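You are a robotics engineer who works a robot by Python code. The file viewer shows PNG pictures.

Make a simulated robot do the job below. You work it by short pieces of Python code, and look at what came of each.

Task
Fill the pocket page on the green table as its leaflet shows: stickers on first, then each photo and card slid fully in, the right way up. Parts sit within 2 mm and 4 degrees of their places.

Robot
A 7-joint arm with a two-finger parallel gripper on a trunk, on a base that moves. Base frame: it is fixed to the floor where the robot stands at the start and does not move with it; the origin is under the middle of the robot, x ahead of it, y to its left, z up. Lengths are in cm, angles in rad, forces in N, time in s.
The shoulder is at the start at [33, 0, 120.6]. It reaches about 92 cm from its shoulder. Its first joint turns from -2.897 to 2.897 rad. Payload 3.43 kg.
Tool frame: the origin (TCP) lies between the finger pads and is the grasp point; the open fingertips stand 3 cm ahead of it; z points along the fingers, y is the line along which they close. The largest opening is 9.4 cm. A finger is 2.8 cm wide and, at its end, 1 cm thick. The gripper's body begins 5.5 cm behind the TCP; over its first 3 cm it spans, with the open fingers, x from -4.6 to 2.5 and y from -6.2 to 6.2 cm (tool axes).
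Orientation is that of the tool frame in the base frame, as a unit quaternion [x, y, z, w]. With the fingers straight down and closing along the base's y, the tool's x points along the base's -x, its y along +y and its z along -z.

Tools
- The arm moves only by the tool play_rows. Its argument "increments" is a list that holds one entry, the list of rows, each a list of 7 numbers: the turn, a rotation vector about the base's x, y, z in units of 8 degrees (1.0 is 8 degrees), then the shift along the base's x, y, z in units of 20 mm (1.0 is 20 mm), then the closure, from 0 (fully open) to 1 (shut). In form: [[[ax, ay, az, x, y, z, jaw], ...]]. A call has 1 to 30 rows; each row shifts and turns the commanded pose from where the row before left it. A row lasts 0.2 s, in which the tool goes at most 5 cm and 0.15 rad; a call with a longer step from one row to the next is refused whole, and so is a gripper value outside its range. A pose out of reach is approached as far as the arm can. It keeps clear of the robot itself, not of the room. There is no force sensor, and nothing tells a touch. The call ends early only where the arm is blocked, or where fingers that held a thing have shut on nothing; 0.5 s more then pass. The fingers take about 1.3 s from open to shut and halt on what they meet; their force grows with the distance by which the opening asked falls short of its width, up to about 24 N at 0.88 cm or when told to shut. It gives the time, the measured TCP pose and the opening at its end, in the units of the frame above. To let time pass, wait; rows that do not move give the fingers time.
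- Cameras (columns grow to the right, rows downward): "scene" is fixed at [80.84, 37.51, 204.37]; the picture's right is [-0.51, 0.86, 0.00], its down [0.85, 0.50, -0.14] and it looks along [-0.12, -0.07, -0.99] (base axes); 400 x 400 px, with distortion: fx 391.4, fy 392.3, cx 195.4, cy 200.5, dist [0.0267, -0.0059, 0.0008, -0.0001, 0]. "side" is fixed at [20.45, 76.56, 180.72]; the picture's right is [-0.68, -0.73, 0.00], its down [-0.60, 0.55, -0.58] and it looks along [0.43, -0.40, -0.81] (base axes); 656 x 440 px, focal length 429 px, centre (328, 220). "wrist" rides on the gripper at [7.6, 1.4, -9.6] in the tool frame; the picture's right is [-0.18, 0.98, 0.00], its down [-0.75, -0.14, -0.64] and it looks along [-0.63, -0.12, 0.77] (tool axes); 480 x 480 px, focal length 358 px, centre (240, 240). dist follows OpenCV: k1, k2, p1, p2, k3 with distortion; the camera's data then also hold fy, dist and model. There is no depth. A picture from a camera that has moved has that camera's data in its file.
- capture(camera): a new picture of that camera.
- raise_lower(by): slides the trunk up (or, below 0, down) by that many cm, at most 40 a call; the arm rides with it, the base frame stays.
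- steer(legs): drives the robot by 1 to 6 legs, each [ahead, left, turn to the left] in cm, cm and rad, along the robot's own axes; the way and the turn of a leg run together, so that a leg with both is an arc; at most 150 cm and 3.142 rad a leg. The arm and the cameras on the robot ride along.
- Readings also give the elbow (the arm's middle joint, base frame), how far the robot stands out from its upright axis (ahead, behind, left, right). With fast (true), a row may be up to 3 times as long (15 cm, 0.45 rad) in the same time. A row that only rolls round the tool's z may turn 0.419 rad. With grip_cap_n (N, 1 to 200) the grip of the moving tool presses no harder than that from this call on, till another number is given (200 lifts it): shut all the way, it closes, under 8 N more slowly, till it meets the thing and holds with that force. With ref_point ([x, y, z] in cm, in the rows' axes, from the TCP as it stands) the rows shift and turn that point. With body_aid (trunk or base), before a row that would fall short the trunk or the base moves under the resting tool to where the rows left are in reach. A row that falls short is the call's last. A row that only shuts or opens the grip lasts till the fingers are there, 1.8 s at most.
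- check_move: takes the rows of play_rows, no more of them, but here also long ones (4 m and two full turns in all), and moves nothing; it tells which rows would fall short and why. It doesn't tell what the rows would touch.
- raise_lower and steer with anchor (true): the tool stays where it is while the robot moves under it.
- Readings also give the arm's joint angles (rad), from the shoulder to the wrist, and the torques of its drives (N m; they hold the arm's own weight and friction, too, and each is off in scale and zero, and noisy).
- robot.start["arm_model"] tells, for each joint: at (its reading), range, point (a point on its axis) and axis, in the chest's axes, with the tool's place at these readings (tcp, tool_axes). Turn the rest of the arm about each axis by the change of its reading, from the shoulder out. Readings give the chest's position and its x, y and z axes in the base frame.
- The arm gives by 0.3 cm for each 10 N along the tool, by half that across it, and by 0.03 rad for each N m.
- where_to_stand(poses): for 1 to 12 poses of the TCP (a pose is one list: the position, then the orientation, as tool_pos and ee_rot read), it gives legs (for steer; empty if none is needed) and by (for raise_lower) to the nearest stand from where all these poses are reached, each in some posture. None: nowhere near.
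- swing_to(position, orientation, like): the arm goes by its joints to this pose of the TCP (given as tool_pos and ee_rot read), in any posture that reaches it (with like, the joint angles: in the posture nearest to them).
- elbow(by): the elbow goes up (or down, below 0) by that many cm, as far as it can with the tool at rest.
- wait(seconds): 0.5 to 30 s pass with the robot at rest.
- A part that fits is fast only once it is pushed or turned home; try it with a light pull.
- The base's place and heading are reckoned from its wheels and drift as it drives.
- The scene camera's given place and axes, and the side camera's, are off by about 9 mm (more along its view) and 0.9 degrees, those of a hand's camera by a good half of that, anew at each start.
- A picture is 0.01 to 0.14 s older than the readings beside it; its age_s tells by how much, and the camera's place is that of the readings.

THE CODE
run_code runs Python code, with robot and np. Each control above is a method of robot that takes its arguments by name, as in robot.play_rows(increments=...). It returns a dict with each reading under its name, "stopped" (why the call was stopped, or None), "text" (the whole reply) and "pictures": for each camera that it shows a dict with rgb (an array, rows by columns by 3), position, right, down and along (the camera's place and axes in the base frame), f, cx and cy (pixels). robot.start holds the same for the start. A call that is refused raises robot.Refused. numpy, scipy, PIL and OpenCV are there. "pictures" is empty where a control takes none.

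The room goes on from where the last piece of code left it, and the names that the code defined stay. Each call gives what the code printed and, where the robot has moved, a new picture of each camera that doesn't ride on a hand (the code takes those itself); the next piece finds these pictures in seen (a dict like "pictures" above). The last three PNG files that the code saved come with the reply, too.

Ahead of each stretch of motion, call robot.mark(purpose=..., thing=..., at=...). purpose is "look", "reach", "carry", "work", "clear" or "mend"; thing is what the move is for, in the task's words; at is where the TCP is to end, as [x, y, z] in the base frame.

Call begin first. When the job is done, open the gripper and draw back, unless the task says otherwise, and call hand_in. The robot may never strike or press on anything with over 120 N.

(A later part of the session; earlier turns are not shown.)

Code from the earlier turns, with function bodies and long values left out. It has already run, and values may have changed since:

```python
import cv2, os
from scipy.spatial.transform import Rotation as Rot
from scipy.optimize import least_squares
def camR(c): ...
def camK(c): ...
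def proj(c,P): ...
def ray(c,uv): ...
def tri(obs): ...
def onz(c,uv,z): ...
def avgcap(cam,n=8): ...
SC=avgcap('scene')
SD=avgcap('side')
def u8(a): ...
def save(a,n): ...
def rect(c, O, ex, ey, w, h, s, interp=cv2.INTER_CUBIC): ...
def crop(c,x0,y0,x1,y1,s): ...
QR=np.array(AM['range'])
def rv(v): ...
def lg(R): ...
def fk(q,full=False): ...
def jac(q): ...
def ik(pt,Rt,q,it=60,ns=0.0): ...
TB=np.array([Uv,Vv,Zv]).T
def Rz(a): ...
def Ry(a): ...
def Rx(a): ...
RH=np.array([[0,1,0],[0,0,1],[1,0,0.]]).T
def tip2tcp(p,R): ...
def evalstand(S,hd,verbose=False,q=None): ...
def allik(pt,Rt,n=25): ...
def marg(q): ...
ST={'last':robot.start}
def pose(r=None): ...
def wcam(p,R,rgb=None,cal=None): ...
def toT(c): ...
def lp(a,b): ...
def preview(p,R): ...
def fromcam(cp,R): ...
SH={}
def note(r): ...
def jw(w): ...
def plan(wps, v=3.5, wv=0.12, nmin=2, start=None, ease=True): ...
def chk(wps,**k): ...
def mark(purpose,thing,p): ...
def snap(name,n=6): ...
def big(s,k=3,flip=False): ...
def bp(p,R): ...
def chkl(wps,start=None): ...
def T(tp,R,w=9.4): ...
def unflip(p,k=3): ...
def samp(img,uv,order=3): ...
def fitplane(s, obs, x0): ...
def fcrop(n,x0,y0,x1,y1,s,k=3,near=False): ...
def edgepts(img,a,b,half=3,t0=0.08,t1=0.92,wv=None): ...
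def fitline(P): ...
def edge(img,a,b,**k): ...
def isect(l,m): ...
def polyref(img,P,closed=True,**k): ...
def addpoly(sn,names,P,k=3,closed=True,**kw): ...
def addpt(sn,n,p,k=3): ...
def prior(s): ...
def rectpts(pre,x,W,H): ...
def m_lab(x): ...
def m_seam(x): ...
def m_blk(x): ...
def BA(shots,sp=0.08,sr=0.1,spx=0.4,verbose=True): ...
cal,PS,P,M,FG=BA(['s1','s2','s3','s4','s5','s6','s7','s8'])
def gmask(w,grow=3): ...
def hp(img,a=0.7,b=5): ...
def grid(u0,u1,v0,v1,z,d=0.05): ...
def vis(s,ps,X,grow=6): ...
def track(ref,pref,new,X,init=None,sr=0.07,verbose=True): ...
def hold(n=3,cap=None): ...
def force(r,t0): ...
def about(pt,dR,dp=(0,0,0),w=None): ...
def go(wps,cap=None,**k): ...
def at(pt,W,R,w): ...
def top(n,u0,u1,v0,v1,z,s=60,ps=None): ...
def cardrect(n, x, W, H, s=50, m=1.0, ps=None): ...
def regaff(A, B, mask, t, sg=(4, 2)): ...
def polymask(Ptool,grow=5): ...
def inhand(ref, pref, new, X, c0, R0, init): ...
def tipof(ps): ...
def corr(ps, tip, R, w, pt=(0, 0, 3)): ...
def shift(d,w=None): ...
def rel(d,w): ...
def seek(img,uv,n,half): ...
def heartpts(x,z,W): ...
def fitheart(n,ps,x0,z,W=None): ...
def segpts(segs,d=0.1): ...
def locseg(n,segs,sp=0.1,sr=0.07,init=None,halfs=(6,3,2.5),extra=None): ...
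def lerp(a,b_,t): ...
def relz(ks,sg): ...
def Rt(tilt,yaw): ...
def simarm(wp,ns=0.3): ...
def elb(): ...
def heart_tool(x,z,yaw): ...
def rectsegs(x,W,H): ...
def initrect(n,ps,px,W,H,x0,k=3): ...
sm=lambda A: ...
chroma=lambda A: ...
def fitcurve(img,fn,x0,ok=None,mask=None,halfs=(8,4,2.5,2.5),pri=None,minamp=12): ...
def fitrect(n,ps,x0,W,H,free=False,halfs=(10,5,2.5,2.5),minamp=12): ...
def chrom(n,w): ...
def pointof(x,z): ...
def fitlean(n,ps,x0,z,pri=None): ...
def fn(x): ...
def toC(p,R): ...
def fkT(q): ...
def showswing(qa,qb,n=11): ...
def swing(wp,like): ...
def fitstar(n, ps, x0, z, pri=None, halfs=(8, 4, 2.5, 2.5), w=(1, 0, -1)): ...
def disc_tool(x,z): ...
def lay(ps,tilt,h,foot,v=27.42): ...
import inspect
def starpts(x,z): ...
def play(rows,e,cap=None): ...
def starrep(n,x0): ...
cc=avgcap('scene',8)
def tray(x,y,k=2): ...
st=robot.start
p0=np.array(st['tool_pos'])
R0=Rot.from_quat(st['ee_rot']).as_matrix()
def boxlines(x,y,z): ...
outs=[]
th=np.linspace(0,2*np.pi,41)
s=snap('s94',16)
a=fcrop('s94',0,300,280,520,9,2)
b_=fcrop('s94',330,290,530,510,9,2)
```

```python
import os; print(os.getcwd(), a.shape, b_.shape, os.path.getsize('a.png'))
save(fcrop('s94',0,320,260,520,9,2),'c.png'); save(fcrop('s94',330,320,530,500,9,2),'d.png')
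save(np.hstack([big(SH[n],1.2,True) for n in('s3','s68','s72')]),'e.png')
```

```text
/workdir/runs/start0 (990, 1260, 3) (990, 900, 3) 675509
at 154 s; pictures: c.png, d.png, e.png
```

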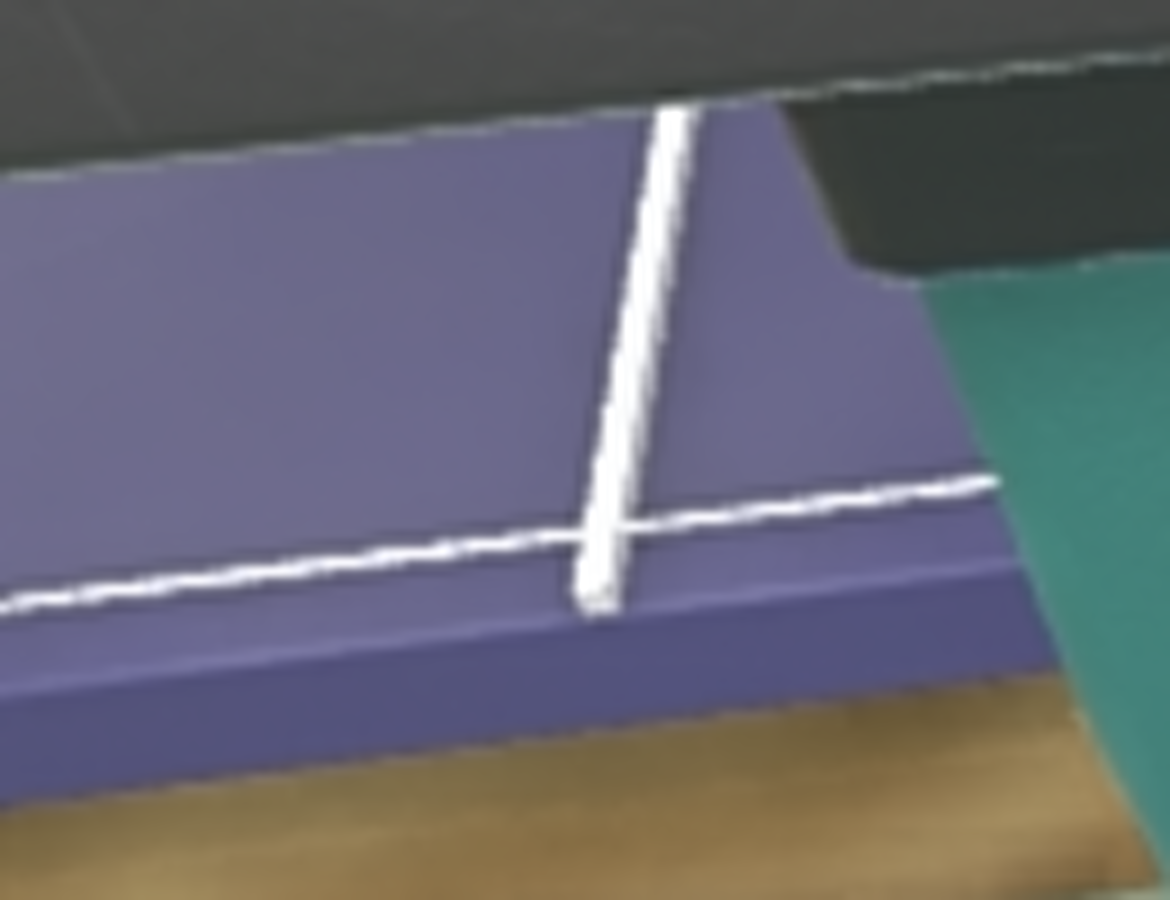

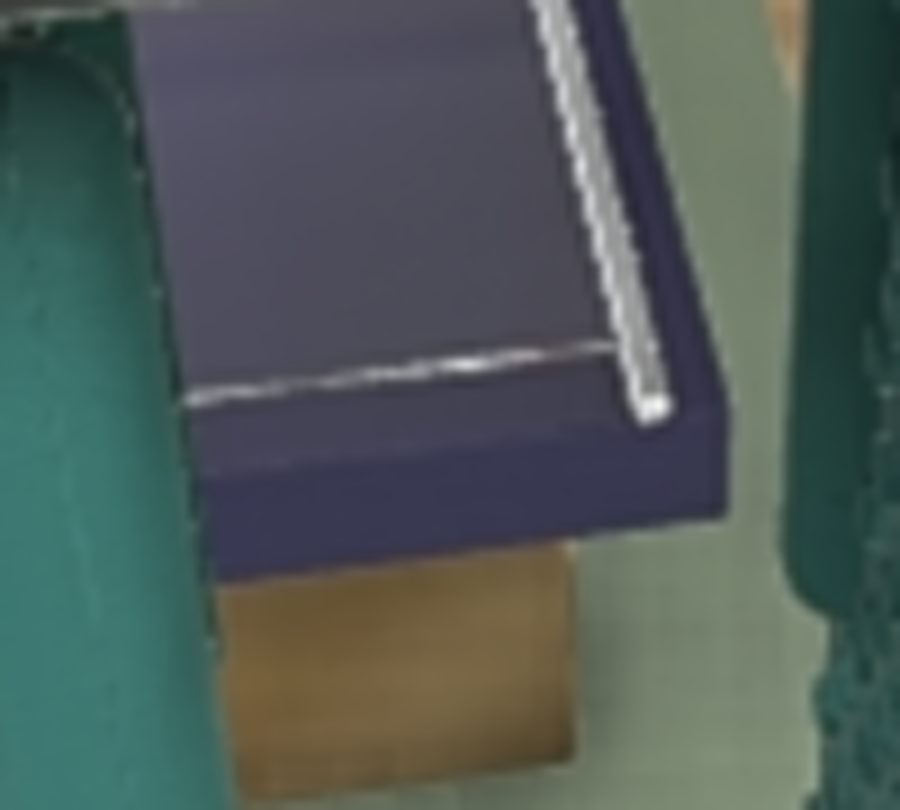

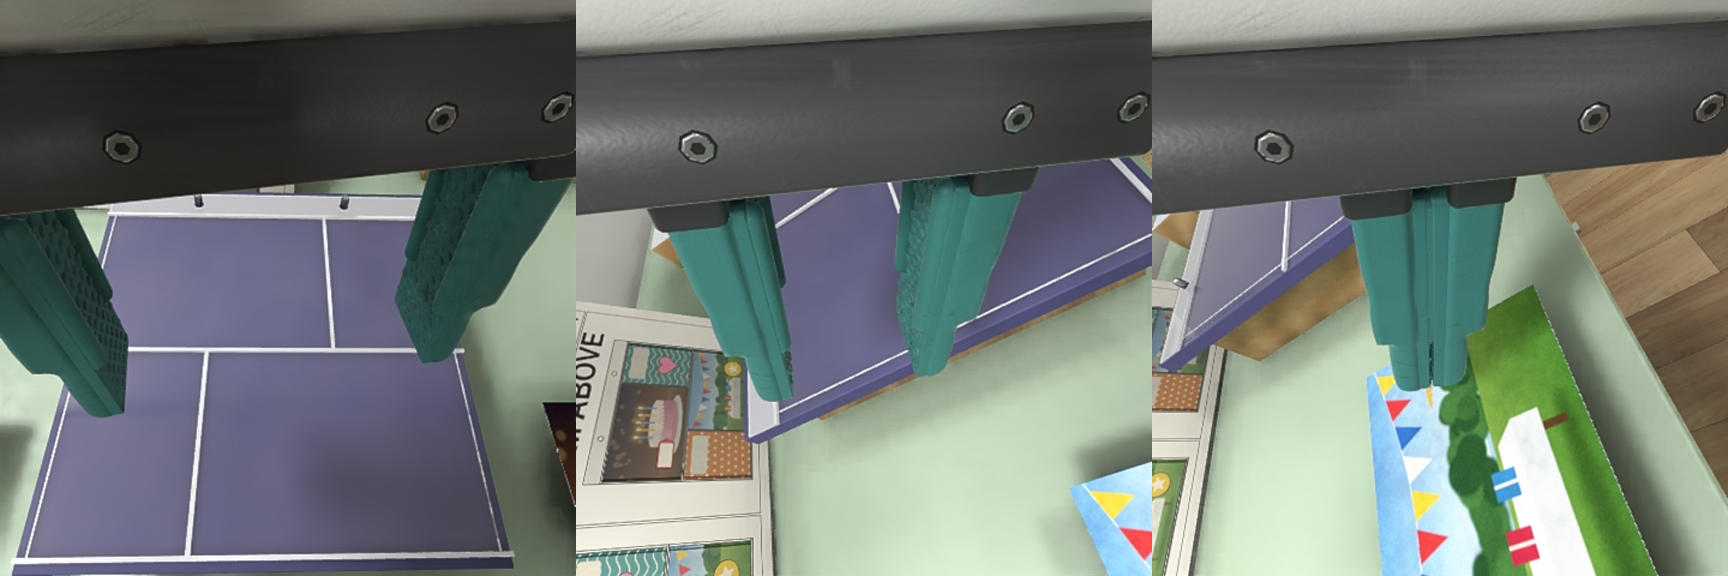

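```python
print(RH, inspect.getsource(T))
def RL(yaw,pitch=0): return Rz(yaw)@Ry(pitch)@RH
A0=[T([66,10,97],RL(-20,50),1.6),T([67,-9.2,86],RL(-45,8),1.6),T([72,-14.2,83.5],RL(-45),1.6)]
B0=[T([72,-14.2,93.5],RL(-45),0),T([76,10,95],RL(-45),0),T([84.2,33,93],RL(-45),0),T([84.2,31.5,88.3],RL(-45,4),0),T([84.2,19,87.5],RL(-45,8),0),T([87.8,23,89],RL(0,45),0),T([87.8,18,88],RL(0,45),0)]
C0=[T([72,35,93],RL(25,30),1.6),T([67,40.7,85],RL(45,5),1.6),T([71.6,45.3,83.5],RL(45),1.6)]
D0=[T([71.6,45.3,93],RL(45),0),T([74,15,95],RL(45),0),T([84.2,-14,93],RL(45),0),T([84.2,-12.5,88],RL(45,5),0),T([84.2,-7.5,87.5],RL(45,8),0),T([87.8,-11,89],RL(0,45),0),T([87.8,-7,88],RL(0,45),0)]
E0=[T([70,-25,93],RL(-25,30),1.6),T([67,-29,85],RL(-45,5),1.6),T([72.1,-34,83.5],RL(-45),1.6)]
F0=[T([72,-34,91],RL(-45),0),T([72,-4,92],RL(-45),0),T([73.6,25,91],RL(-45),0),T([73.6,24,87.7],RL(-45),0),T([73.6,19,87.5],RL(-45),0),T([77,23,89],RL(0,45),0),T([77,18,88],RL(0,45),0)]
G0=[T([70,23,91],RL(25,30),1.6),T([67,20.3,85],RL(45,5),1.6),T([72.3,25.6,83.5],RL(45),1.6)]
H0=[T([72,25.6,91],RL(45),0),T([72,0,92],RL(45),0),T([73.6,-21,91],RL(45),0),T([73.6,-20,87.7],RL(45),0),T([73.6,-7.5,87.5],RL(45),0),T([77,-11,89],RL(0,45),0)]
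chkl(A0+B0+C0+D0); simarm(A0+B0+C0+D0+E0+F0+G0+H0)
print({k:v for k,v in ST['last'].items() if k not in('pictures','text')})
```

```text
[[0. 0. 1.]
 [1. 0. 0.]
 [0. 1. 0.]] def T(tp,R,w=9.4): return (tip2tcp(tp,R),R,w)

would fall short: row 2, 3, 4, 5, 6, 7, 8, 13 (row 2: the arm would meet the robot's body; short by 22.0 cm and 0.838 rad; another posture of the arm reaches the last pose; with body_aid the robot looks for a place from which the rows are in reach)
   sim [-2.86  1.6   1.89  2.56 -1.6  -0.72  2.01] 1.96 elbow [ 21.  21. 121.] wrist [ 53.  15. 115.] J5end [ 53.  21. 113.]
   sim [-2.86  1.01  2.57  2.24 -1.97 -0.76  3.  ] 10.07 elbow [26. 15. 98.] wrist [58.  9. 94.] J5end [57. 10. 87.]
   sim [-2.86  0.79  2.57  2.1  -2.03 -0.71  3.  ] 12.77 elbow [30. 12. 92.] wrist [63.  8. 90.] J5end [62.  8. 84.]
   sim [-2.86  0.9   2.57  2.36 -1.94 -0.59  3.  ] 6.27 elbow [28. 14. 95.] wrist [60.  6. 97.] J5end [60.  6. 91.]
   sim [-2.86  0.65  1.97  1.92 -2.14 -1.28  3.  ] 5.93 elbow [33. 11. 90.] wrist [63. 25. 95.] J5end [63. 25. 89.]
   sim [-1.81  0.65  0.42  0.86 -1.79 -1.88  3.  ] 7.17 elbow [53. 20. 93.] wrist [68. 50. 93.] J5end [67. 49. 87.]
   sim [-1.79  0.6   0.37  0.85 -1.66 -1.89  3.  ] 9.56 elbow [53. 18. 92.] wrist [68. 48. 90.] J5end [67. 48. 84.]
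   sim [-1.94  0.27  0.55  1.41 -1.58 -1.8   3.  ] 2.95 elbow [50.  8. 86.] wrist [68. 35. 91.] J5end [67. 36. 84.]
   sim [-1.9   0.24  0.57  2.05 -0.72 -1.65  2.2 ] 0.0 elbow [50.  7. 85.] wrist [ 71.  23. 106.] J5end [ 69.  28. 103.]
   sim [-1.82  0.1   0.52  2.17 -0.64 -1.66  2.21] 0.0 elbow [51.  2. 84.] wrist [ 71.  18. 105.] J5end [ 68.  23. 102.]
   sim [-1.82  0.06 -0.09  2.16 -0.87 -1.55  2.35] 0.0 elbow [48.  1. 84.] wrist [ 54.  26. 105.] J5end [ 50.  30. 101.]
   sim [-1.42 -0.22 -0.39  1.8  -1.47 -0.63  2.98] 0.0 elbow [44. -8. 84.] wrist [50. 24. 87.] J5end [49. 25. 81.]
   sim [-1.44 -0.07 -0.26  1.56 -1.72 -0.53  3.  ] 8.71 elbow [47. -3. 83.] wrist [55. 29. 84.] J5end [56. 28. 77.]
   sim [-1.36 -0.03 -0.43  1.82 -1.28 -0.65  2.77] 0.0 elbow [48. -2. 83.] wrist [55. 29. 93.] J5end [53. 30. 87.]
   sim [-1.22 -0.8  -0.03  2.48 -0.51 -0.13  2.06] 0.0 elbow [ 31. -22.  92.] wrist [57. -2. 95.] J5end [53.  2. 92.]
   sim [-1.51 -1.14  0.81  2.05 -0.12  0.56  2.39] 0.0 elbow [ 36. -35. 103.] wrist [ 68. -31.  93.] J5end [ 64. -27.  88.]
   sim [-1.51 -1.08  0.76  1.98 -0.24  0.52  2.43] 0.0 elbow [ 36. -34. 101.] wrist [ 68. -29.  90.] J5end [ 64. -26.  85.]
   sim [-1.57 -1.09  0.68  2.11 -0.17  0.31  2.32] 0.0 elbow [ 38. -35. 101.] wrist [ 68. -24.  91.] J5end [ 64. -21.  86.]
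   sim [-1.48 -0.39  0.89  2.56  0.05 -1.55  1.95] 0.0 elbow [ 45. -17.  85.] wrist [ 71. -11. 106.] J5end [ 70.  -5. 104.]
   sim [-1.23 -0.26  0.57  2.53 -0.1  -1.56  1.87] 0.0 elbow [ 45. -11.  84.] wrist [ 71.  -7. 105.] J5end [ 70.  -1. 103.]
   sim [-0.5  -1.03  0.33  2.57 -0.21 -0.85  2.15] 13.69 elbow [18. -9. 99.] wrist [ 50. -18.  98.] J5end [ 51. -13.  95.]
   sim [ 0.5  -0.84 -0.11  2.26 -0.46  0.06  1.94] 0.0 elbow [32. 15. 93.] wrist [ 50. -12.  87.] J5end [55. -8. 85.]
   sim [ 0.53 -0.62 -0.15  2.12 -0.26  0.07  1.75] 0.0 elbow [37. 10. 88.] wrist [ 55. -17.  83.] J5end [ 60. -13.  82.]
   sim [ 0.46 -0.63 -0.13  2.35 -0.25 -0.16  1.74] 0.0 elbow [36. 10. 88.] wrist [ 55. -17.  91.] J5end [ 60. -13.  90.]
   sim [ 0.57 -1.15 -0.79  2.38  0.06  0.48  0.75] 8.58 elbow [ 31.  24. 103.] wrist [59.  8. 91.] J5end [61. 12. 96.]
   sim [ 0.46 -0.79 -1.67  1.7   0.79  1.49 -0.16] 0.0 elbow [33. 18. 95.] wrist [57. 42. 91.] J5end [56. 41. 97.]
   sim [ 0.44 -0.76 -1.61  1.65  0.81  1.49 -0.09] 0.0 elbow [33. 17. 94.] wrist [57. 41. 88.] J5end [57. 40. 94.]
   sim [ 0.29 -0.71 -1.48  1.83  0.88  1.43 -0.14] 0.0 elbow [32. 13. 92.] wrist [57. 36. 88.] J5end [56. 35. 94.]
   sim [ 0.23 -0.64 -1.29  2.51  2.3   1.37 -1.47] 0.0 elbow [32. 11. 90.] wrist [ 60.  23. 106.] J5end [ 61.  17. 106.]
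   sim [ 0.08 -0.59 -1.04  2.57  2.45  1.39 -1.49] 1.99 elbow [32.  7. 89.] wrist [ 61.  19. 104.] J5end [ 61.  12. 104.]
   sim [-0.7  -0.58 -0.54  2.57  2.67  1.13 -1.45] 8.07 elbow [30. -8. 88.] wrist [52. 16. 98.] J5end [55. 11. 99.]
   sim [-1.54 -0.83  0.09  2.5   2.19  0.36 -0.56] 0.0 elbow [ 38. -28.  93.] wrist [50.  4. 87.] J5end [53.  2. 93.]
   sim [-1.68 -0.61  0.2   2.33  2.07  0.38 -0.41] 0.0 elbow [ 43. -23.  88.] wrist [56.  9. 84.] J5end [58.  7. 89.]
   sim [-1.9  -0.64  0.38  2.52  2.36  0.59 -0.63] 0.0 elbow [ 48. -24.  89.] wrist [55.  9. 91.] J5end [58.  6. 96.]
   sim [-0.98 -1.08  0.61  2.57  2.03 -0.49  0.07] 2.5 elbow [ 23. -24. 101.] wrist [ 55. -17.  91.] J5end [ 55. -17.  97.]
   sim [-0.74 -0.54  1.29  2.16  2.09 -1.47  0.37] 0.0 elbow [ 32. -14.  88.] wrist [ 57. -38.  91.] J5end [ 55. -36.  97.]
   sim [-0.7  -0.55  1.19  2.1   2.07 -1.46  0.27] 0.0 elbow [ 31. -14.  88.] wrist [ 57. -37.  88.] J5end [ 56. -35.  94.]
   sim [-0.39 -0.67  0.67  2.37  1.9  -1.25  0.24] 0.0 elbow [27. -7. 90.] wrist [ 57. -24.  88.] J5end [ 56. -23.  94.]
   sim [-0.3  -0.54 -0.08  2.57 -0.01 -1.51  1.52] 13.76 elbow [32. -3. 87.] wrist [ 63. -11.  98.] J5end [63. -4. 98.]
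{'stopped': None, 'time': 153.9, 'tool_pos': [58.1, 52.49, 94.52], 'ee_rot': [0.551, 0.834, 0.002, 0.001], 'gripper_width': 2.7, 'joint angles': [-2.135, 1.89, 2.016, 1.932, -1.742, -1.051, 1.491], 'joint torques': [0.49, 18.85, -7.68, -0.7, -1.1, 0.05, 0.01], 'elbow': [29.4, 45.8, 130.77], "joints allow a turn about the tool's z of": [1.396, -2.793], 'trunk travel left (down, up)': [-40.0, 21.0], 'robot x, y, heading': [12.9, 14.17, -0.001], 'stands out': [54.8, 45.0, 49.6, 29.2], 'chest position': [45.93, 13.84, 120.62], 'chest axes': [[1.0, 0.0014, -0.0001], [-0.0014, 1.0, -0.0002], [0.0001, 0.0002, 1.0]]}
at 154 s; pictures: scene, side
```

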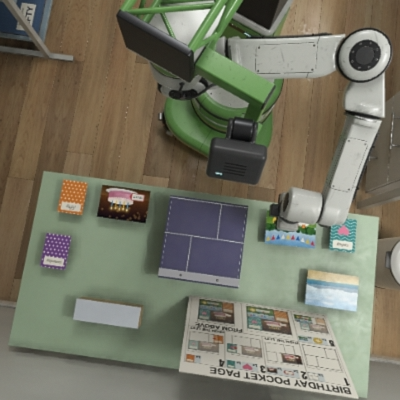

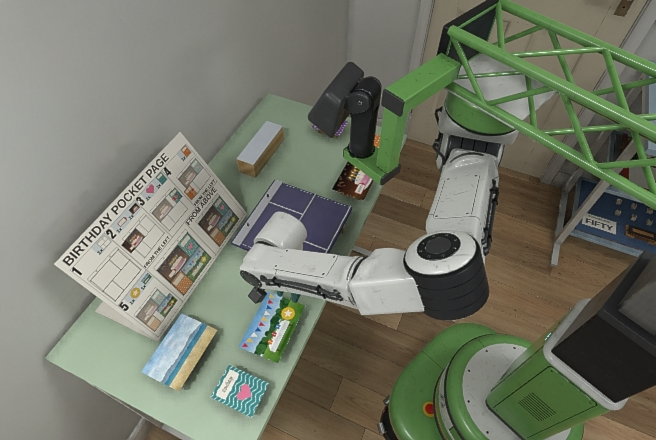

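```python
def fkS(q,sh):
    p,R,ps,ax=fk(q,True); f=lambda x:x@TB+sh
    return f(p),TB.T@R,f(ps[3]),f(ps[5]),f(ps[4]+22.4*ax[4])
def ikS(wp,sh,q,it=40,ns=0.0): return ik(TB@(wp[0]-sh),TB@wp[1],q,it=it,ns=ns)
def runS(wps,sh,q,ns=0.15,pr=True):
    a=wps[0]; q,e=ikS(a,sh,q,80); out=[]
    for b_ in wps:
        w=lg(b_[1]@a[1].T); em=0
        for s in np.linspace(0,1,9)[1:]:
            q,e=ikS((lerp(a[0],b_[0],s),rv(w*s)@a[1]),sh,q,14,ns); em=max(em,e)
        a=b_; f=fkS(q,sh); out.append(q)
        if pr: print('  tip',tipof(b_).round(0),'q',q.round(2),round(em,1),'elb',f[2].round(0),'wr',f[3].round(0),'end',(f[4]-f[3]).round(0))
    return out
sh=np.array([28,10,120.6])
for nm,W,q0_ in [('cake',A0[1:]+B0,[-0.6,-0.2,0,1.8,1.57,0.9,0.0]),('teal',C0[1:]+D0,[-0.9,-0.1,0,1.7,1.57,-0.3,0.0]),('or',E0[1:]+F0,[0.3,0,0,1.6,1.57,0.1,0]),('gd',G0[1:]+H0,[-0.2,-0.2,0,1.8,1.57,-0.9,0])]:
    print(nm); runS(W,sh,np.array(q0_))
cT=toT(cc)
print(onz(cT,[[357,207],[365,190],[385,265],[88,55],[200,0],[300,0],[150,0]],-2.6).round(0))
```

```text
cake
  tip [67. -9. 86.] q [-0.53 -0.42  0.3   2.36  2.28  0.86 -0.67] 0.0 elb [17.  7. 85.] wr [51.  7. 89.] end [-2. -3.  5.]
  tip [ 72. -14.  84.] q [-0.56 -0.28  0.41  2.1   2.07  0.64 -0.47] 0.0 elb [21.  7. 84.] wr [55.  2. 84.] end [-2. -2.  6.]
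  tip [ 72. -14.  94.] q [-0.68 -0.25  0.61  2.32  2.42  0.76 -0.85] 0.0 elb [23.  6. 84.] wr [55.  2. 94.] end [-3. -3.  4.]
  tip [76. 10. 95.] q [-0.94 -0.02  0.09  2.23  1.78  1.3  -0.67] 0.0 elb [31. 11. 83.] wr [59. 27. 95.] end [-3. -3.  5.]
  tip [84. 33. 93.] q [-1.24  0.52  0.09  1.43  1.54  1.54 -0.38] 0.0 elb [43. 26. 90.] wr [68. 50. 93.] end [-2. -2.  6.]
  tip [84. 32. 88.] q [-1.39  0.5   0.35  1.4   1.51  1.44 -0.32] 0.0 elb [41. 27. 90.] wr [68. 48. 90.] end [-1. -2.  6.]
  tip [84. 19. 88.] q [-1.4   0.29  0.57  1.76  1.71  1.27 -0.51] 0.0 elb [37. 20. 86.] wr [68. 35. 91.] end [-2. -3.  6.]
  tip [88. 23. 89.] q [-1.26  0.45  0.89  1.95  2.86  1.43 -1.77] 0.7 elb [42. 22. 88.] wr [ 71.  23. 106.] end [-1. -6. -1.]
  tip [88. 18. 88.] q [-1.48  0.64  1.4   1.98  2.86  1.33 -2.13] 0.5 elb [42. 28. 91.] wr [ 71.  18. 105.] end [-2. -5. -2.]
teal
  tip [67. 41. 85.] q [-0.62 -0.31 -0.42  2.14  0.35 -0.42  1.11] 0.0 elb [20. 10. 84.] wr [50. 24. 87.] end [-4.  4.  3.]
  tip [72. 45. 84.] q [-0.59 -0.14 -0.52  1.89  0.36 -0.21  1.15] 0.0 elb [26. 11. 83.] wr [55. 29. 84.] end [-4.  4.  3.]
  tip [72. 45. 93.] q [-0.47 -0.1  -0.67  2.08  0.08 -0.44  1.43] 0.0 elb [27. 12. 83.] wr [55. 29. 93.] end [-5.  5.  1.]
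  tip [74. 15. 95.] q [-0.27 -0.12  0.17  2.33  1.28 -1.18  0.7 ] 0.0 elb [27.  9. 83.] wr [57. -2. 95.] end [-3.  3.  5.]
  tip [ 84. -14.  93.] q [ 0.24  0.55  0.25  1.39  1.47 -1.68  0.36] 0.0 elb [46. -4. 91.] wr [ 68. -31.  93.] end [-2.  2.  6.]
  tip [ 84. -12.  88.] q [ 0.42  0.51 -0.08  1.37  1.51 -1.55  0.3 ] 0.0 elb [43. -5. 90.] wr [ 68. -29.  90.] end [-1.  2.  6.]
  tip [84. -8. 88.] q [ 0.51  0.41 -0.3   1.55  1.49 -1.44  0.4 ] 0.0 elb [40. -4. 88.] wr [ 68. -24.  91.] end [-1.  2.  6.]
  tip [ 88. -11.  89.] q [ 0.36  0.45 -0.55  1.85  0.34 -1.44  1.52] 0.0 elb [43. -2. 89.] wr [ 71. -11. 106.] end [0. 6. 0.]
  tip [88. -7. 88.] q [ 0.33  0.41 -0.61  1.89  0.27 -1.42  1.59] 0.0 elb [43. -0. 88.] wr [ 71.  -7. 105.] end [-0.  6. -0.]
or
  tip [ 67. -29.  85.] q [-1.26 -0.65  1.19  2.06  2.53  0.71 -0.38] 0.0 elb [17. -8. 90.] wr [ 50. -12.  87.] end [-1. -2.  6.]
  tip [ 72. -34.  84.] q [-1.52 -0.58  1.42  1.8   2.32  0.59 -0.2 ] 0.0 elb [ 23. -10.  89.] wr [ 55. -17.  84.] end [-1. -1.  6.]
  tip [ 72. -34.  91.] q [-1.55 -0.74  1.46  1.96  2.56  0.74 -0.32] 0.0 elb [ 21. -14.  93.] wr [ 55. -17.  91.] end [-1. -1.  6.]
  tip [72. -4. 92.] q [-1.34 -0.35  0.74  2.35  2.05  1.2  -0.54] 0.0 elb [24.  0. 85.] wr [55. 13. 92.] end [-2. -2.  6.]
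  tip [74. 25. 91.] q [-1.49  0.15  0.29  1.92  1.52  1.57 -0.49] 0.0 elb [33. 18. 84.] wr [57. 42. 91.] end [-2. -2.  6.]
  tip [74. 24. 88.] q [-1.5   0.12  0.32  1.86  1.54  1.56 -0.4 ] 0.0 elb [33. 17. 84.] wr [57. 41. 88.] end [-2. -2.  6.]
  tip [74. 19. 88.] q [-1.43  0.02  0.32  1.97  1.59  1.5  -0.42] 0.0 elb [31. 13. 84.] wr [57. 36. 88.] end [-2. -2.  6.]
  tip [77. 23. 89.] q [-1.17  0.14  0.62  2.28  2.86  1.61 -1.52] 3.9 elb [35. 14. 84.] wr [ 61.  23. 105.] end [-0. -6.  1.]
  tip [77. 18. 88.] q [-1.79  0.22  1.47  2.31  2.86  1.54 -1.77] 6.5 elb [33. 18. 85.] wr [ 61.  18. 104.] end [-2. -6. -0.]
gd
  tip [67. 20. 85.] q [-0.28 -0.4   0.05  2.32  1.25 -1.02  0.48] 0.0 elb [17. 11. 85.] wr [50.  4. 87.] end [-2.  2.  6.]
  tip [72. 26. 84.] q [-0.33 -0.28 -0.07  2.13  1.28 -0.83  0.39] 0.0 elb [21. 11. 84.] wr [56.  9. 84.] end [-2.  2.  6.]
  tip [72. 26. 91.] q [-0.35 -0.27 -0.09  2.33  1.07 -0.87  0.67] 0.0 elb [22. 11. 84.] wr [55.  9. 91.] end [-3.  3.  5.]
  tip [72.  0. 92.] q [-0.07  0.03  0.46  2.09  1.56 -1.57  0.55] 0.0 elb [32.  7. 84.] wr [ 55. -17.  92.] end [-2.  2.  6.]
  tip [ 74. -21.  91.] q [ 0.53  0.51  0.16  1.39  1.59 -1.86  0.34] 0.0 elb [40. -7. 90.] wr [ 57. -38.  91.] end [-2.  2.  6.]
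  tip [ 74. -20.  88.] q [ 0.82  0.5  -0.3   1.33  1.75 -1.7   0.24] 0.0 elb [36. -9. 90.] wr [ 57. -37.  88.] end [-1.  1.  6.]
  tip [74. -8. 88.] q [ 0.97  0.21 -0.57  1.76  1.68 -1.54  0.37] 0.0 elb [32. -0. 85.] wr [ 57. -24.  88.] end [-2.  2.  6.]
  tip [ 77. -11.  89.] q [ 0.79  0.27 -0.86  2.19  0.38 -1.57  1.48] 0.0 elb [35. -0. 85.] wr [ 60. -11. 106.] end [0. 6. 0.]
[[ 52.  85.  -3.]
 [ 43.  89.  -3.]
 [ 81. 102.  -3.]
 [-13. -71.  -3.]
 [-54. -13.  -3.]
 [-62.  43.  -3.]
 [-50. -42.  -3.]]
at 154 s; pictures: none, as the robot has not moved
```

```python
sh=np.array([24,9,120.6]); qn=np.array(ST['last']['joint angles'])
print('base move',(TB@(sh-np.array(ST['last']['chest position'])@TB)).round(1))
for tp,R_,q0_ in [([58,0,100],RL(-45,20),[-0.6,-0.2,0,2.2,2.2,0.9,-0.6]),([62,-4,100],RL(-45,15),[-1.2,0.1,0.8,2.2,1.8,0.7,-0.3]),([62,-4,100],RL(-45,15),[-1.6,0.4,1.4,2.2,1.8,0.5,-0.6])]:
    qb,e=ikS(T(tp,R_),sh,np.array(q0_),80); print(qb.round(2),round(e,2))
    for s_ in np.linspace(0,1,11):
        f=fkS(lerp(qn,qb,s_),sh); print('  %.1f tip'%s_,(f[0]+3*f[1][:,2]).round(0),'elb',f[2].round(0),'wr',f[3].round(0))
cw=wcam(*prior(SH['s94']))
print('stand foot',onz(cw,[[480-457/2,480-489/2],[480-0/2,480-551/2]],80.0).round(2))
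print('board low corner',onz(cw,[[480-491/2,480-435/2]],86.65).round(2),'top corner',onz(cw,[[480-492/2,480-410/2]],87.45).round(2))
```

```text
base move [-27.2   3.7  -0. ]
[-0.6  -0.3   0.07  2.57  2.31  1.58 -1.13] 16.26
  0.0 tip [50. 40. 92.] elb [ 21.  45. 131.] wr [ 50.  40. 115.]
  0.1 tip [67. 30. 93.] elb [ 27.  46. 123.] wr [ 55.  32. 113.]
  0.2 tip [ 78.  17. 102.] elb [ 33.  45. 116.] wr [ 58.  24. 113.]
  0.3 tip [ 80.   5. 115.] elb [ 38.  42. 109.] wr [ 61.  18. 113.]
  0.4 tip [ 75.  -2. 126.] elb [ 41.  36. 102.] wr [ 62.  13. 114.]
  0.5 tip [ 68.  -5. 131.] elb [42. 30. 96.] wr [ 63.  10. 114.]
  0.6 tip [ 64.  -7. 130.] elb [41. 23. 91.] wr [ 63.   9. 113.]
  0.7 tip [ 63.  -9. 125.] elb [38. 17. 87.] wr [ 62.  10. 111.]
  0.8 tip [ 65.  -9. 115.] elb [32. 12. 84.] wr [ 59.  11. 106.]
  0.9 tip [ 65.  -7. 102.] elb [25.  8. 83.] wr [ 54.  13. 102.]
  1.0 tip [59. -0. 87.] elb [17.  7. 84.] wr [47. 16. 98.]
[-1.22 -0.27  0.81  2.57  2.44  1.54 -1.03] 9.3
  0.0 tip [50. 40. 92.] elb [ 21.  45. 131.] wr [ 50.  40. 115.]
  0.1 tip [63. 34. 90.] elb [ 25.  46. 123.] wr [ 53.  34. 111.]
  0.2 tip [74. 23. 95.] elb [ 28.  46. 116.] wr [ 55.  28. 108.]
  0.3 tip [ 78.  12. 104.] elb [ 31.  43. 108.] wr [ 57.  22. 106.]
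  0.4 tip [ 76.   3. 113.] elb [ 34.  39. 102.] wr [ 59.  17. 105.]
  0.5 tip [ 71.  -3. 119.] elb [35. 34. 95.] wr [ 60.  14. 106.]
  0.6 tip [ 66.  -7. 120.] elb [35. 28. 90.] wr [ 61.  11. 106.]
  0.7 tip [ 64. -10. 117.] elb [34. 21. 87.] wr [ 60.  10. 106.]
  0.8 tip [ 65. -11. 112.] elb [31. 14. 84.] wr [ 58.  10. 105.]
  0.9 tip [ 66. -10. 103.] elb [27.  7. 83.] wr [ 54.  11. 103.]
  1.0 tip [63. -5. 92.] elb [21.  2. 84.] wr [ 49.  11. 101.]
[-2.23  0.66  2.28  2.57  2.72  0.84 -1.72] 8.01
  0.0 tip [50. 40. 92.] elb [ 21.  45. 131.] wr [ 50.  40. 115.]
  0.1 tip [53. 41. 86.] elb [ 21.  46. 126.] wr [ 48.  38. 109.]
  0.2 tip [58. 39. 84.] elb [ 20.  46. 122.] wr [ 46.  36. 103.]
  0.3 tip [63. 34. 83.] elb [ 20.  46. 117.] wr [45. 33. 98.]
  0.4 tip [65. 26. 85.] elb [ 20.  45. 112.] wr [45. 31. 95.]
  0.5 tip [65. 17. 87.] elb [ 20.  44. 108.] wr [45. 28. 92.]
  0.6 tip [64.  9. 88.] elb [ 20.  42. 104.] wr [47. 25. 91.]
  0.7 tip [61.  2. 89.] elb [ 20.  40. 100.] wr [48. 22. 92.]
  0.8 tip [61. -2. 90.] elb [20. 37. 96.] wr [49. 18. 95.]
  0.9 tip [62. -3. 91.] elb [21. 34. 93.] wr [49. 16. 98.]
  1.0 tip [64. -2. 94.] elb [21. 30. 90.] wr [ 48.  13. 102.]
stand foot [[72.16 14.44 80.  ]
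 [90.67 14.46 80.  ]]
board low corner [[71.4  17.69 86.65]] top corner [[71.31 17.34 87.45]]
at 154 s; pictures: none, as the robot has not moved
```

```python
wpA=T([65,-7.2,90.5],RL(-45,12),2.8)
qb,e=ikS(wpA,sh,np.array([-0.9,-0.1,0.5,2.2,2.0,0.8,-0.5]),80); print(qb.round(2),round(e,2))
for s_ in np.linspace(0,1,11):
    f=fkS(lerp(qn,qb,s_),sh); print('  %.1f tip'%s_,(f[0]+3*f[1][:,2]).round(0),'elb',f[2].round(0),'wr',f[3].round(0))
mark('reach','cake photo',wpA[0])
r=robot.steer(legs=[[-27.2,3.7,0.0]])
ST['cmd']=pose(r)+(2.8,); note(r); print(r['robot x, y, heading'], np.array(r['chest position'])@TB)
```

```text
[-0.85 -0.33  0.51  2.46  2.38  1.15 -0.81] 0.0
  0.0 tip [50. 40. 92.] elb [ 21.  45. 131.] wr [ 50.  40. 115.]
  0.1 tip [65. 33. 91.] elb [ 26.  46. 123.] wr [ 54.  33. 112.]
  0.2 tip [76. 21. 96.] elb [ 31.  45. 115.] wr [ 57.  26. 110.]
  0.3 tip [ 81.  10. 106.] elb [ 35.  42. 108.] wr [ 60.  20. 108.]
  0.4 tip [ 80.   1. 115.] elb [ 38.  37. 101.] wr [ 62.  14. 108.]
  0.5 tip [ 76.  -3. 122.] elb [39. 31. 95.] wr [ 63.  10. 108.]
  0.6 tip [ 72.  -6. 124.] elb [39. 24. 90.] wr [ 63.   8. 107.]
  0.7 tip [ 70.  -9. 121.] elb [36. 18. 86.] wr [ 62.   7. 105.]
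  0.8 tip [ 70. -10. 115.] elb [31. 11. 84.] wr [ 60.   7. 102.]
  0.9 tip [ 69. -10. 104.] elb [24.  7. 83.] wr [55.  8. 99.]
  1.0 tip [65. -7. 91.] elb [17.  3. 84.] wr [49.  9. 95.]
t 156.0 tip [50.1  39.7  91.38] w 2.70 stop None err [0. 0. 0.] rot [0. 0. 0.]
   q [-2.135, 1.89, 2.016, 1.932, -1.742, -1.051, 1.491] tq [0.05, 19.07, -7.3, -0.38, -1.05, 0.1, 0.15] chest [18.95, 17.29, 120.54]
[-13.87, 17.32, 0.007] [ 24.13929974   8.67990829 120.54      ]
at 156 s; pictures: scene, side
```

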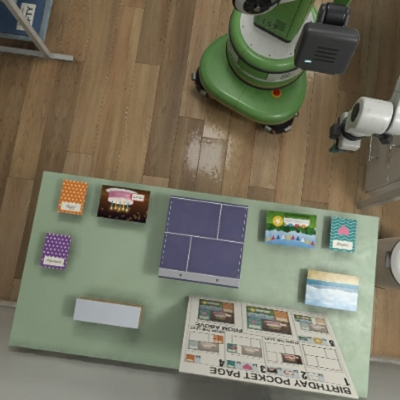

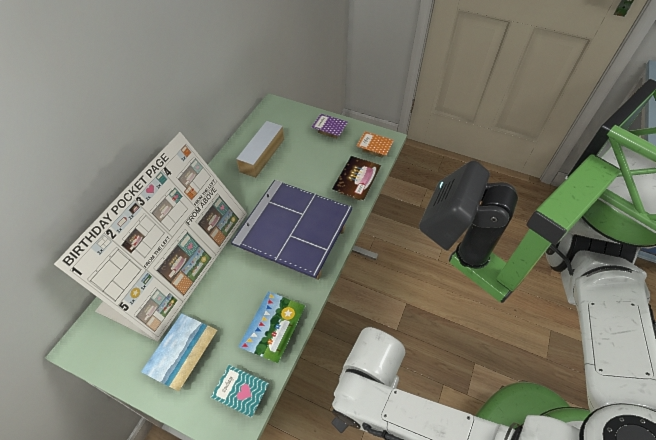

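```python
REF={k:avgcap(k,16) for k in('scene','side')}
CH=np.array(ST['last']['chest position']); qn=np.array(ST['last']['joint angles'])
def ikfix(wp,q,j,val):
    pt,Rt_=toC(wp[0],wp[1])
    def f(x): p,R=fk(x); return np.r_[pt-p,30*lg(Rt_@R.T),30*(x[j]-val)]
    o=least_squares(f,np.clip(q,QR[:,0]+.01,QR[:,1]-.01),bounds=(QR[:,0],QR[:,1])); return o.x,np.linalg.norm(o.fun)
def swingdev(qa,qb):
    P=np.array([fkT(lerp(qa,qb,s))[0] for s in np.linspace(0,1,21)]); d=P[-1]-P[0]; t=np.clip((P-P[0])@d/(d@d),0,1)
    return np.linalg.norm(P-P[0]-t[:,None]*d,axis=1).max().round(1),np.linalg.norm(np.diff(P,axis=0),axis=1).sum().round(0),P[:,2].min().round(0),P[:,2].max().round(0),P[:,0].max().round(0)
for tp,R_ in [([65,-7.2,90.5],RL(-45,12)),([63,-5,90.5],RL(-40,20)),([62,5,92],RL(-25,25))]:
    w=T(tp,R_,2.8); q=qb.copy(); print(tp)
    for v in np.arange(0.0,2.5,0.3):
        q,e=ikfix(w,q,2,v); print('  ',q.round(2),round(e,1),'elb',fkT(q)[2][3].round(0),swingdev(qn,q))
    q=np.array([-2.4,0.8,2.0,2.3,2.0,0.3,-1.0])
    for v in np.arange(0.2,1.3,0.2):
        q,e=ikfix(w,q,1,v); print(' b',q.round(2),round(e,1),'elb',fkT(q)[2][3].round(0),swingdev(qn,q))
```

```text
[65, -7.2, 90.5]
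   [-0.21 -0.31  0.    2.46  2.41  0.98 -0.96] 0.0 elb [16. 10. 84.] (39.4, 120.0, 91.0, 129.0, 80.0)
   [-0.59 -0.31  0.3   2.47  2.38  1.08 -0.86] 0.0 elb [17.  6. 84.] (35.0, 110.0, 91.0, 125.0, 79.0)
   [-0.99 -0.35  0.6   2.47  2.36  1.2  -0.76] 0.0 elb [17.  1. 85.] (30.2, 100.0, 91.0, 120.0, 78.0)
   [-1.44 -0.48  0.9   2.47  2.36  1.4  -0.61] 0.0 elb [19. -6. 87.] (25.2, 90.0, 91.0, 115.0, 76.0)
   [-2.04 -0.86  1.16  2.44  2.56  1.84 -0.26] 1.9 elb [ 30. -18.  95.] (20.2, 80.0, 90.0, 111.0, 73.0)
   [-2.01 -0.61  1.4   2.43  2.58  1.74 -0.57] 6.6 elb [ 29. -12.  90.] (13.6, 76.0, 89.0, 108.0, 72.0)
   [-2.03  0.26  1.86  2.37  2.32  1.09 -1.21] 8.3 elb [27. 17. 84.] (12.7, 62.0, 88.0, 96.0, 70.0)
   [-2.07  0.58  2.17  2.39  2.53  0.67 -1.5 ] 5.0 elb [25. 27. 88.] (13.9, 61.0, 85.0, 95.0, 67.0)
   [-2.16  0.65  2.41  2.38  2.86  0.49 -1.72] 0.8 elb [23. 29. 89.] (15.2, 64.0, 82.0, 95.0, 64.0)
 b [-2.71  0.27  2.57  2.42  2.4   0.97 -1.12] 3.9 elb [21. 15. 84.] (15.0, 67.0, 79.0, 95.0, 66.0)
 b [-2.57  0.41  2.57  2.43  2.52  0.76 -1.24] 1.0 elb [19. 20. 85.] (15.2, 65.0, 79.0, 95.0, 64.0)
 b [-2.26  0.6   2.47  2.4   2.81  0.52 -1.62] 0.0 elb [21. 27. 88.] (15.2, 65.0, 81.0, 95.0, 63.0)
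 b [-2.09  0.76  2.38  2.37  2.86  0.4  -1.81] 2.4 elb [24. 33. 92.] (15.2, 63.0, 83.0, 95.0, 65.0)
 b [-1.97  0.92  2.31  2.36  2.86  0.32 -1.96] 5.2 elb [27. 37. 96.] (15.4, 62.0, 85.0, 95.0, 67.0)
 b [-1.87  1.07  2.27  2.35  2.86  0.26 -2.1 ] 8.0 elb [ 30.  40. 101.] (15.8, 62.0, 87.0, 95.0, 69.0)
[63, -5, 90.5]
   [-0.15 -0.35  0.    2.56  2.65  1.08 -1.15] 0.0 elb [15. 11. 84.] (39.8, 123.0, 92.0, 130.0, 79.0)
   [-0.54 -0.35  0.3   2.57  2.61  1.18 -1.03] 0.0 elb [15.  6. 84.] (35.4, 114.0, 92.0, 126.0, 78.0)
   [-0.94 -0.38  0.6   2.57  2.58  1.28 -0.9 ] 0.1 elb [16.  1. 85.] (30.5, 103.0, 91.0, 121.0, 77.0)
   [-1.39 -0.5   0.9   2.57  2.58  1.45 -0.71] 0.2 elb [18. -6. 87.] (25.7, 93.0, 91.0, 116.0, 75.0)
   [-2.03 -0.93  1.17  2.54  2.77  1.87 -0.25] 1.4 elb [ 30. -20.  97.] (21.2, 83.0, 90.0, 112.0, 72.0)
   [-2.01 -0.72  1.41  2.54  2.83  1.85 -0.54] 6.0 elb [ 29. -15.  92.] (14.3, 79.0, 89.0, 109.0, 72.0)
   [-2.01  0.17  1.84  2.51  2.55  1.4  -1.37] 8.6 elb [27. 14. 84.] (12.3, 67.0, 88.0, 98.0, 68.0)
   [-2.04  0.63  2.18  2.5   2.73  0.89 -1.76] 5.6 elb [25. 29. 89.] (13.0, 61.0, 86.0, 95.0, 66.0)
   [-2.24  0.64  2.42  2.5   2.86  0.76 -1.74] 1.8 elb [21. 28. 89.] (13.6, 62.0, 83.0, 95.0, 62.0)
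 b [-2.68  0.27  2.57  2.53  2.62  1.16 -1.32] 4.6 elb [21. 15. 84.] (13.9, 67.0, 81.0, 95.0, 64.0)
 b [-2.56  0.43  2.57  2.53  2.72  0.96 -1.45] 2.0 elb [19. 20. 85.] (14.0, 65.0, 80.0, 95.0, 62.0)
 b [-2.4   0.59  2.55  2.52  2.86  0.76 -1.64] 0.7 elb [18. 26. 88.] (14.1, 63.0, 81.0, 95.0, 61.0)
 b [-2.19  0.76  2.41  2.5   2.86  0.64 -1.82] 2.8 elb [21. 32. 92.] (13.6, 60.0, 83.0, 95.0, 62.0)
 b [-2.04  0.93  2.33  2.49  2.86  0.55 -1.99] 5.1 elb [24. 37. 96.] (13.6, 59.0, 85.0, 95.0, 65.0)
 b [-1.93  1.1   2.27  2.48  2.86  0.49 -2.16] 7.5 elb [ 28.  41. 102.] (14.0, 58.0, 87.0, 95.0, 66.0)
[62, 5, 92]
   [-0.32 -0.36 -0.    2.57  2.77  1.1  -1.24] 3.6 elb [15.  9. 85.] (41.5, 121.0, 91.0, 130.0, 80.0)
   [-0.73 -0.34  0.3   2.57  2.71  1.22 -1.1 ] 3.8 elb [16.  5. 84.] (36.8, 111.0, 91.0, 126.0, 79.0)
   [-1.14 -0.36  0.6   2.57  2.67  1.32 -0.97] 3.9 elb [18.  0. 85.] (31.4, 100.0, 91.0, 121.0, 77.0)
   [-1.58 -0.46  0.9   2.57  2.65  1.48 -0.79] 3.9 elb [22. -6. 86.] (26.0, 88.0, 91.0, 116.0, 75.0)
   [-2.35 -0.99  1.18  2.57  2.86  1.97 -0.17] 2.9 elb [ 39. -18.  99.] (21.0, 78.0, 90.0, 112.0, 71.0)
   [-2.29 -0.72  1.42  2.57  2.86  1.94 -0.55] 5.9 elb [ 35. -13.  92.] (14.7, 74.0, 89.0, 109.0, 70.0)
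   [-2.24  0.    1.8   2.57  2.66  1.63 -1.31] 8.6 elb [28.  9. 83.] (10.5, 67.0, 89.0, 100.0, 67.0)
   [-2.22  0.74  2.18  2.57  2.82  0.97 -1.94] 6.0 elb [21. 32. 92.] (11.4, 55.0, 87.0, 95.0, 64.0)
   [-2.48  0.69  2.42  2.57  2.86  0.85 -1.79] 3.1 elb [16. 29. 90.] (11.9, 55.0, 84.0, 95.0, 62.0)
 b [-2.86  0.27  2.57  2.57  2.73  1.26 -1.42] 5.6 elb [20. 14. 84.] (13.1, 65.0, 81.0, 95.0, 64.0)
 b [-2.76  0.43  2.57  2.57  2.81  1.05 -1.53] 3.7 elb [16. 19. 86.] (13.1, 61.0, 81.0, 95.0, 63.0)
 b [-2.66  0.6   2.56  2.57  2.86  0.86 -1.66] 2.7 elb [14. 24. 88.] (12.9, 58.0, 81.0, 95.0, 61.0)
 b [-2.46  0.78  2.43  2.57  2.86  0.75 -1.84] 3.3 elb [15. 31. 92.] (11.9, 53.0, 84.0, 95.0, 61.0)
 b [-2.32  0.95  2.35  2.57  2.86  0.67 -2.02] 4.8 elb [17. 37. 97.] (11.5, 51.0, 86.0, 95.0, 61.0)
 b [-2.2   1.13  2.29  2.57  2.86  0.61 -2.19] 6.7 elb [ 19.  41. 102.] (11.6, 49.0, 88.0, 95.0, 63.0)
at 156 s; pictures: none, as the robot has not moved
```

```python
from scipy.optimize import minimize
wpA=T([65,-7.2,90.5],RL(-45,12),2.8); qb,e=ikfix(wpA,qb,2,0.6)
def cost(qm):
    Q=[lerp(qn,qm,s) for s in np.linspace(0,1,11)]+[lerp(qm,qb,s) for s in np.linspace(0,1,11)[1:]]
    F=[fkT(q) for q in Q]; P=np.array([f[0] for f in F]); E=np.array([f[2][3] for f in F])
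    L=np.linalg.norm(np.diff(P,axis=0),axis=1).sum()+10*sum(np.linalg.norm(lg(b_[1]@a[1].T)) for a,b_ in zip(F,F[1:]))
    pen=(np.maximum(0,P[:,0]-64)**2).sum()+(np.maximum(0,90-P[:,2])**2).sum()+(np.maximum(0,28-np.linalg.norm(E[:,:2]-[-6.2,21.3],axis=1))**2).sum()
    return L+0.3*pen+3*(np.linalg.norm(qm-qn)+np.linalg.norm(qb-qm))
o=minimize(cost,lerp(qn,qb,0.5),bounds=[(a+.15,b_-.15) for a,b_ in QR],method='L-BFGS-B'); qm=o.x; print(qm.round(2),o.fun)
showswing(qn,qm,6); showswing(qm,qb,6); print(swingdev(qn,qm),swingdev(qm,qb))
```

```text
[-2.38  1.18  2.05  2.12 -0.28  0.6   0.78] 148.6130090828347
  0.0 tip [50. 40. 92.] cam [ 51.  47. 104.] elbow [ 21.  44. 131.] z [ 0.  0. -1.]
  0.2 tip [56. 39. 88.] cam [ 52.  47. 100.] elbow [ 19.  45. 126.] z [ 0.4  0.  -0.9]
  0.4 tip [62. 36. 88.] cam [54. 44. 97.] elbow [ 17.  45. 120.] z [ 0.7 -0.  -0.7]
  0.6 tip [65. 31. 91.] cam [56. 40. 96.] elbow [ 16.  45. 115.] z [ 0.9 -0.2 -0.4]
  0.8 tip [65. 24. 96.] cam [56. 35. 96.] elbow [ 14.  43. 110.] z [ 0.9 -0.4 -0. ]
  1.0 tip [ 61.  16. 100.] cam [56. 30. 97.] elbow [ 14.  41. 105.] z [ 0.7 -0.6  0.3]
  0.0 tip [ 61.  16. 100.] cam [56. 30. 97.] elbow [ 14.  41. 105.] z [ 0.7 -0.6  0.3]
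  0.2 tip [ 62.   3. 107.] cam [ 64.  17. 105.] elbow [24. 37. 96.] z [ 0.3 -0.8  0.5]
  0.4 tip [ 62.  -6. 111.] cam [ 66.   8. 110.] elbow [31. 28. 90.] z [ 0.1 -0.9  0.4]
  0.6 tip [ 65. -10. 111.] cam [ 68.   4. 112.] elbow [32. 17. 85.] z [ 0.2 -0.9  0.4]
  0.8 tip [ 68. -11. 105.] cam [ 68.   4. 106.] elbow [27.  7. 83.] z [ 0.5 -0.9  0.2]
  1.0 tip [65. -7. 91.] cam [62.  7. 94.] elbow [17.  1. 85.] z [ 0.7 -0.7 -0.2]
(10.1, 34.0, 90.0, 99.0, 63.0) (19.1, 50.0, 91.0, 111.0, 67.0)
at 156 s; pictures: none, as the robot has not moved
```

```python
wpA=T([67.5,-9.7,92.5],RL(-45,10),2.8); qb,e=ikfix(wpA,qb,2,0.75); print(qb.round(2),e)
o=minimize(cost,qm,bounds=[(a+.15,b_-.15) for a,b_ in QR],method='L-BFGS-B'); qm=o.x; print(qm.round(2))
showswing(qn,qm,6); showswing(qm,qb,6); d1,d2=swingdev(qn,qm),swingdev(qm,qb); print(d1,d2)
assert d1[0]<18 and d2[0]<18 and max(d1[4],d2[4])<69
f=fkT(qm); mark('reach','cake photo',wpA[0])
r=swing((f[0],f[1]),qm)
assert np.abs(np.array(r['joint angles'])-qm).max()<0.25
r=swing(wpA,qb)
s=snap('s95',10); save(big(s,2,True),'a.png')
```

```text
[-1.03 -0.28  0.75  2.43  2.44  1.13 -0.85] 9.782434651100224e-12
[-2.41  1.73  2.16  2.26 -1.03  0.18  1.19]
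  0.0 tip [50. 40. 92.] cam [ 51.  47. 104.] elbow [ 21.  44. 131.] z [ 0.  0. -1.]
  0.2 tip [52. 39. 90.] cam [ 50.  47. 102.] elbow [ 19.  45. 129.] z [ 0.2  0.  -1. ]
  0.4 tip [54. 38. 89.] cam [ 50.  46. 101.] elbow [ 17.  45. 128.] z [ 0.4 -0.  -0.9]
  0.6 tip [56. 35. 90.] cam [ 50.  44. 100.] elbow [ 15.  44. 127.] z [ 0.6 -0.1 -0.8]
  0.8 tip [57. 31. 92.] cam [ 49.  41. 100.] elbow [ 13.  44. 126.] z [ 0.8 -0.2 -0.6]
  1.0 tip [57. 27. 96.] cam [ 48.  38. 101.] elbow [ 11.  43. 124.] z [ 0.9 -0.3 -0.4]
  0.0 tip [57. 27. 96.] cam [ 48.  38. 101.] elbow [ 11.  43. 124.] z [ 0.9 -0.3 -0.4]
  0.2 tip [ 63.   8. 106.] cam [ 60.  22. 106.] elbow [ 22.  45. 111.] z [ 0.6 -0.8  0.2]
  0.4 tip [ 61.  -5. 113.] cam [ 65.   9. 112.] elbow [31. 38. 98.] z [ 0.2 -0.9  0.4]
  0.6 tip [ 63. -11. 115.] cam [ 67.   3. 115.] elbow [35. 25. 89.] z [ 0.1 -0.9  0.4]
  0.8 tip [ 68. -13. 110.] cam [ 69.   2. 110.] elbow [31. 12. 84.] z [ 0.4 -0.9  0.3]
  1.0 tip [ 68. -10.  93.] cam [64.  4. 96.] elbow [20.  2. 84.] z [ 0.7 -0.7 -0.2]
(4.3, 17.0, 92.0, 97.0, 55.0) (21.0, 66.0, 93.0, 114.0, 68.0)
Traceback (most recent call last):
  File "code134", line 4, in <module>
    assert d1[0]<18 and d2[0]<18 and max(d1[4],d2[4])<69
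           ^^^^^^^^^^^^^^^^^^^^^^^^^^^^^^^^^^^^^^^^^^^^^
AssertionError
at 156 s; pictures: none, as the robot has not moved
```

```python
def dev(qa,qb):
    P=np.array([fkT(lerp(qa,qb,s))[0] for s in np.linspace(0,1,11)]); d=P[-1]-P[0]; t=np.clip((P-P[0])@d/(d@d),0,1)
    return np.linalg.norm(P-P[0]-t[:,None]*d,axis=1).max()
best=None
for q0_ in ([-2.38,1.18,2.05,2.12,-0.28,0.6,0.78],[-2.2,0.7,1.9,2.1,0.9,0.4,0.2],[-1.9,0.3,1.6,2.1,1.6,0.6,-0.3],[-1.5,0.1,1.0,2.0,0.5,0.2,0.5]):
    o=minimize(lambda q:cost(q)+max(0,dev(qn,q)-14)**2+max(0,dev(q,qb)-14)**2,np.array(q0_),bounds=[(a+.15,b_-.15) for a,b_ in QR],method='L-BFGS-B',options=dict(maxiter=25)); print(o.x.round(2),round(o.fun))
    if best is None or o.fun<best.fun: best=o
qm=best.x
showswing(qn,qm,6); showswing(qm,qb,6); d1,d2=swingdev(qn,qm),swingdev(qm,qb); print(d1,d2)
```

```text
[-2.34  1.3   2.15  2.03 -0.46  0.68  0.89] 150
[-2.33  1.29  2.14  2.03 -0.45  0.68  0.89] 150
[-2.48 -0.06  1.89  2.29  1.61  1.78 -0.11] 153
[-2.24  0.76  1.86  2.42 -0.51 -0.05  1.33] 161
  0.0 tip [50. 40. 92.] cam [ 51.  47. 104.] elbow [ 21.  44. 131.] z [ 0.  0. -1.]
  0.2 tip [56. 40. 88.] cam [ 52.  47. 100.] elbow [ 20.  45. 126.] z [ 0.4  0.  -0.9]
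  0.4 tip [61. 38. 87.] cam [54. 46. 97.] elbow [ 18.  45. 122.] z [ 0.7 -0.  -0.7]
  0.6 tip [64. 33. 89.] cam [55. 43. 95.] elbow [ 16.  45. 117.] z [ 0.9 -0.2 -0.5]
  0.8 tip [64. 27. 93.] cam [55. 38. 94.] elbow [ 15.  44. 113.] z [ 0.9 -0.4 -0.1]
  1.0 tip [60. 20. 97.] cam [55. 33. 94.] elbow [ 14.  43. 109.] z [ 0.8 -0.6  0.2]
  0.0 tip [60. 20. 97.] cam [55. 33. 94.] elbow [ 14.  43. 109.] z [ 0.8 -0.6  0.2]
  0.2 tip [ 61.   3. 103.] cam [ 64.  17. 101.] elbow [24. 39. 99.] z [ 0.3 -0.9  0.4]
  0.4 tip [ 62.  -8. 107.] cam [ 67.   6. 106.] elbow [31. 31. 91.] z [ 0.1 -0.9  0.4]
  0.6 tip [ 65. -14. 108.] cam [ 69.   0. 109.] elbow [33. 20. 86.] z [ 0.1 -1.   0.3]
  0.8 tip [ 69. -14. 104.] cam [ 69.   0. 105.] elbow [29.  9. 84.] z [ 0.4 -0.9  0.2]
  1.0 tip [ 68. -10.  93.] cam [64.  4. 96.] elbow [20.  2. 84.] z [ 0.7 -0.7 -0.2]
(9.9, 31.0, 90.0, 96.0, 62.0) (14.2, 52.0, 93.0, 107.0, 68.0)
at 156 s; pictures: none, as the robot has not moved
```

```python
f=fkT(qm); mark('reach','cake photo',wpA[0])
r=swing((f[0],f[1]),qm)
assert np.abs(np.array(r['joint angles'])-qm).max()<0.25
r=swing(wpA,qb)
s=snap('s95',10); save(big(s,2,True),'a.png')
```

```text
Traceback (most recent call last):
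  File "code136", line 2, in <module>
    r=swing((f[0],f[1]),qm)
  File "code95", line 3, in swing
    r=robot.swing_to(position=[float(x) for x in TB@wp[0]],orientation=[float(x) for x in Rot.from_matrix(TB@wp[1]).as_quat()],like=[float(x) for x in like])
Refused: it found no way there; nothing moved
at 156 s; pictures: scene, side
```

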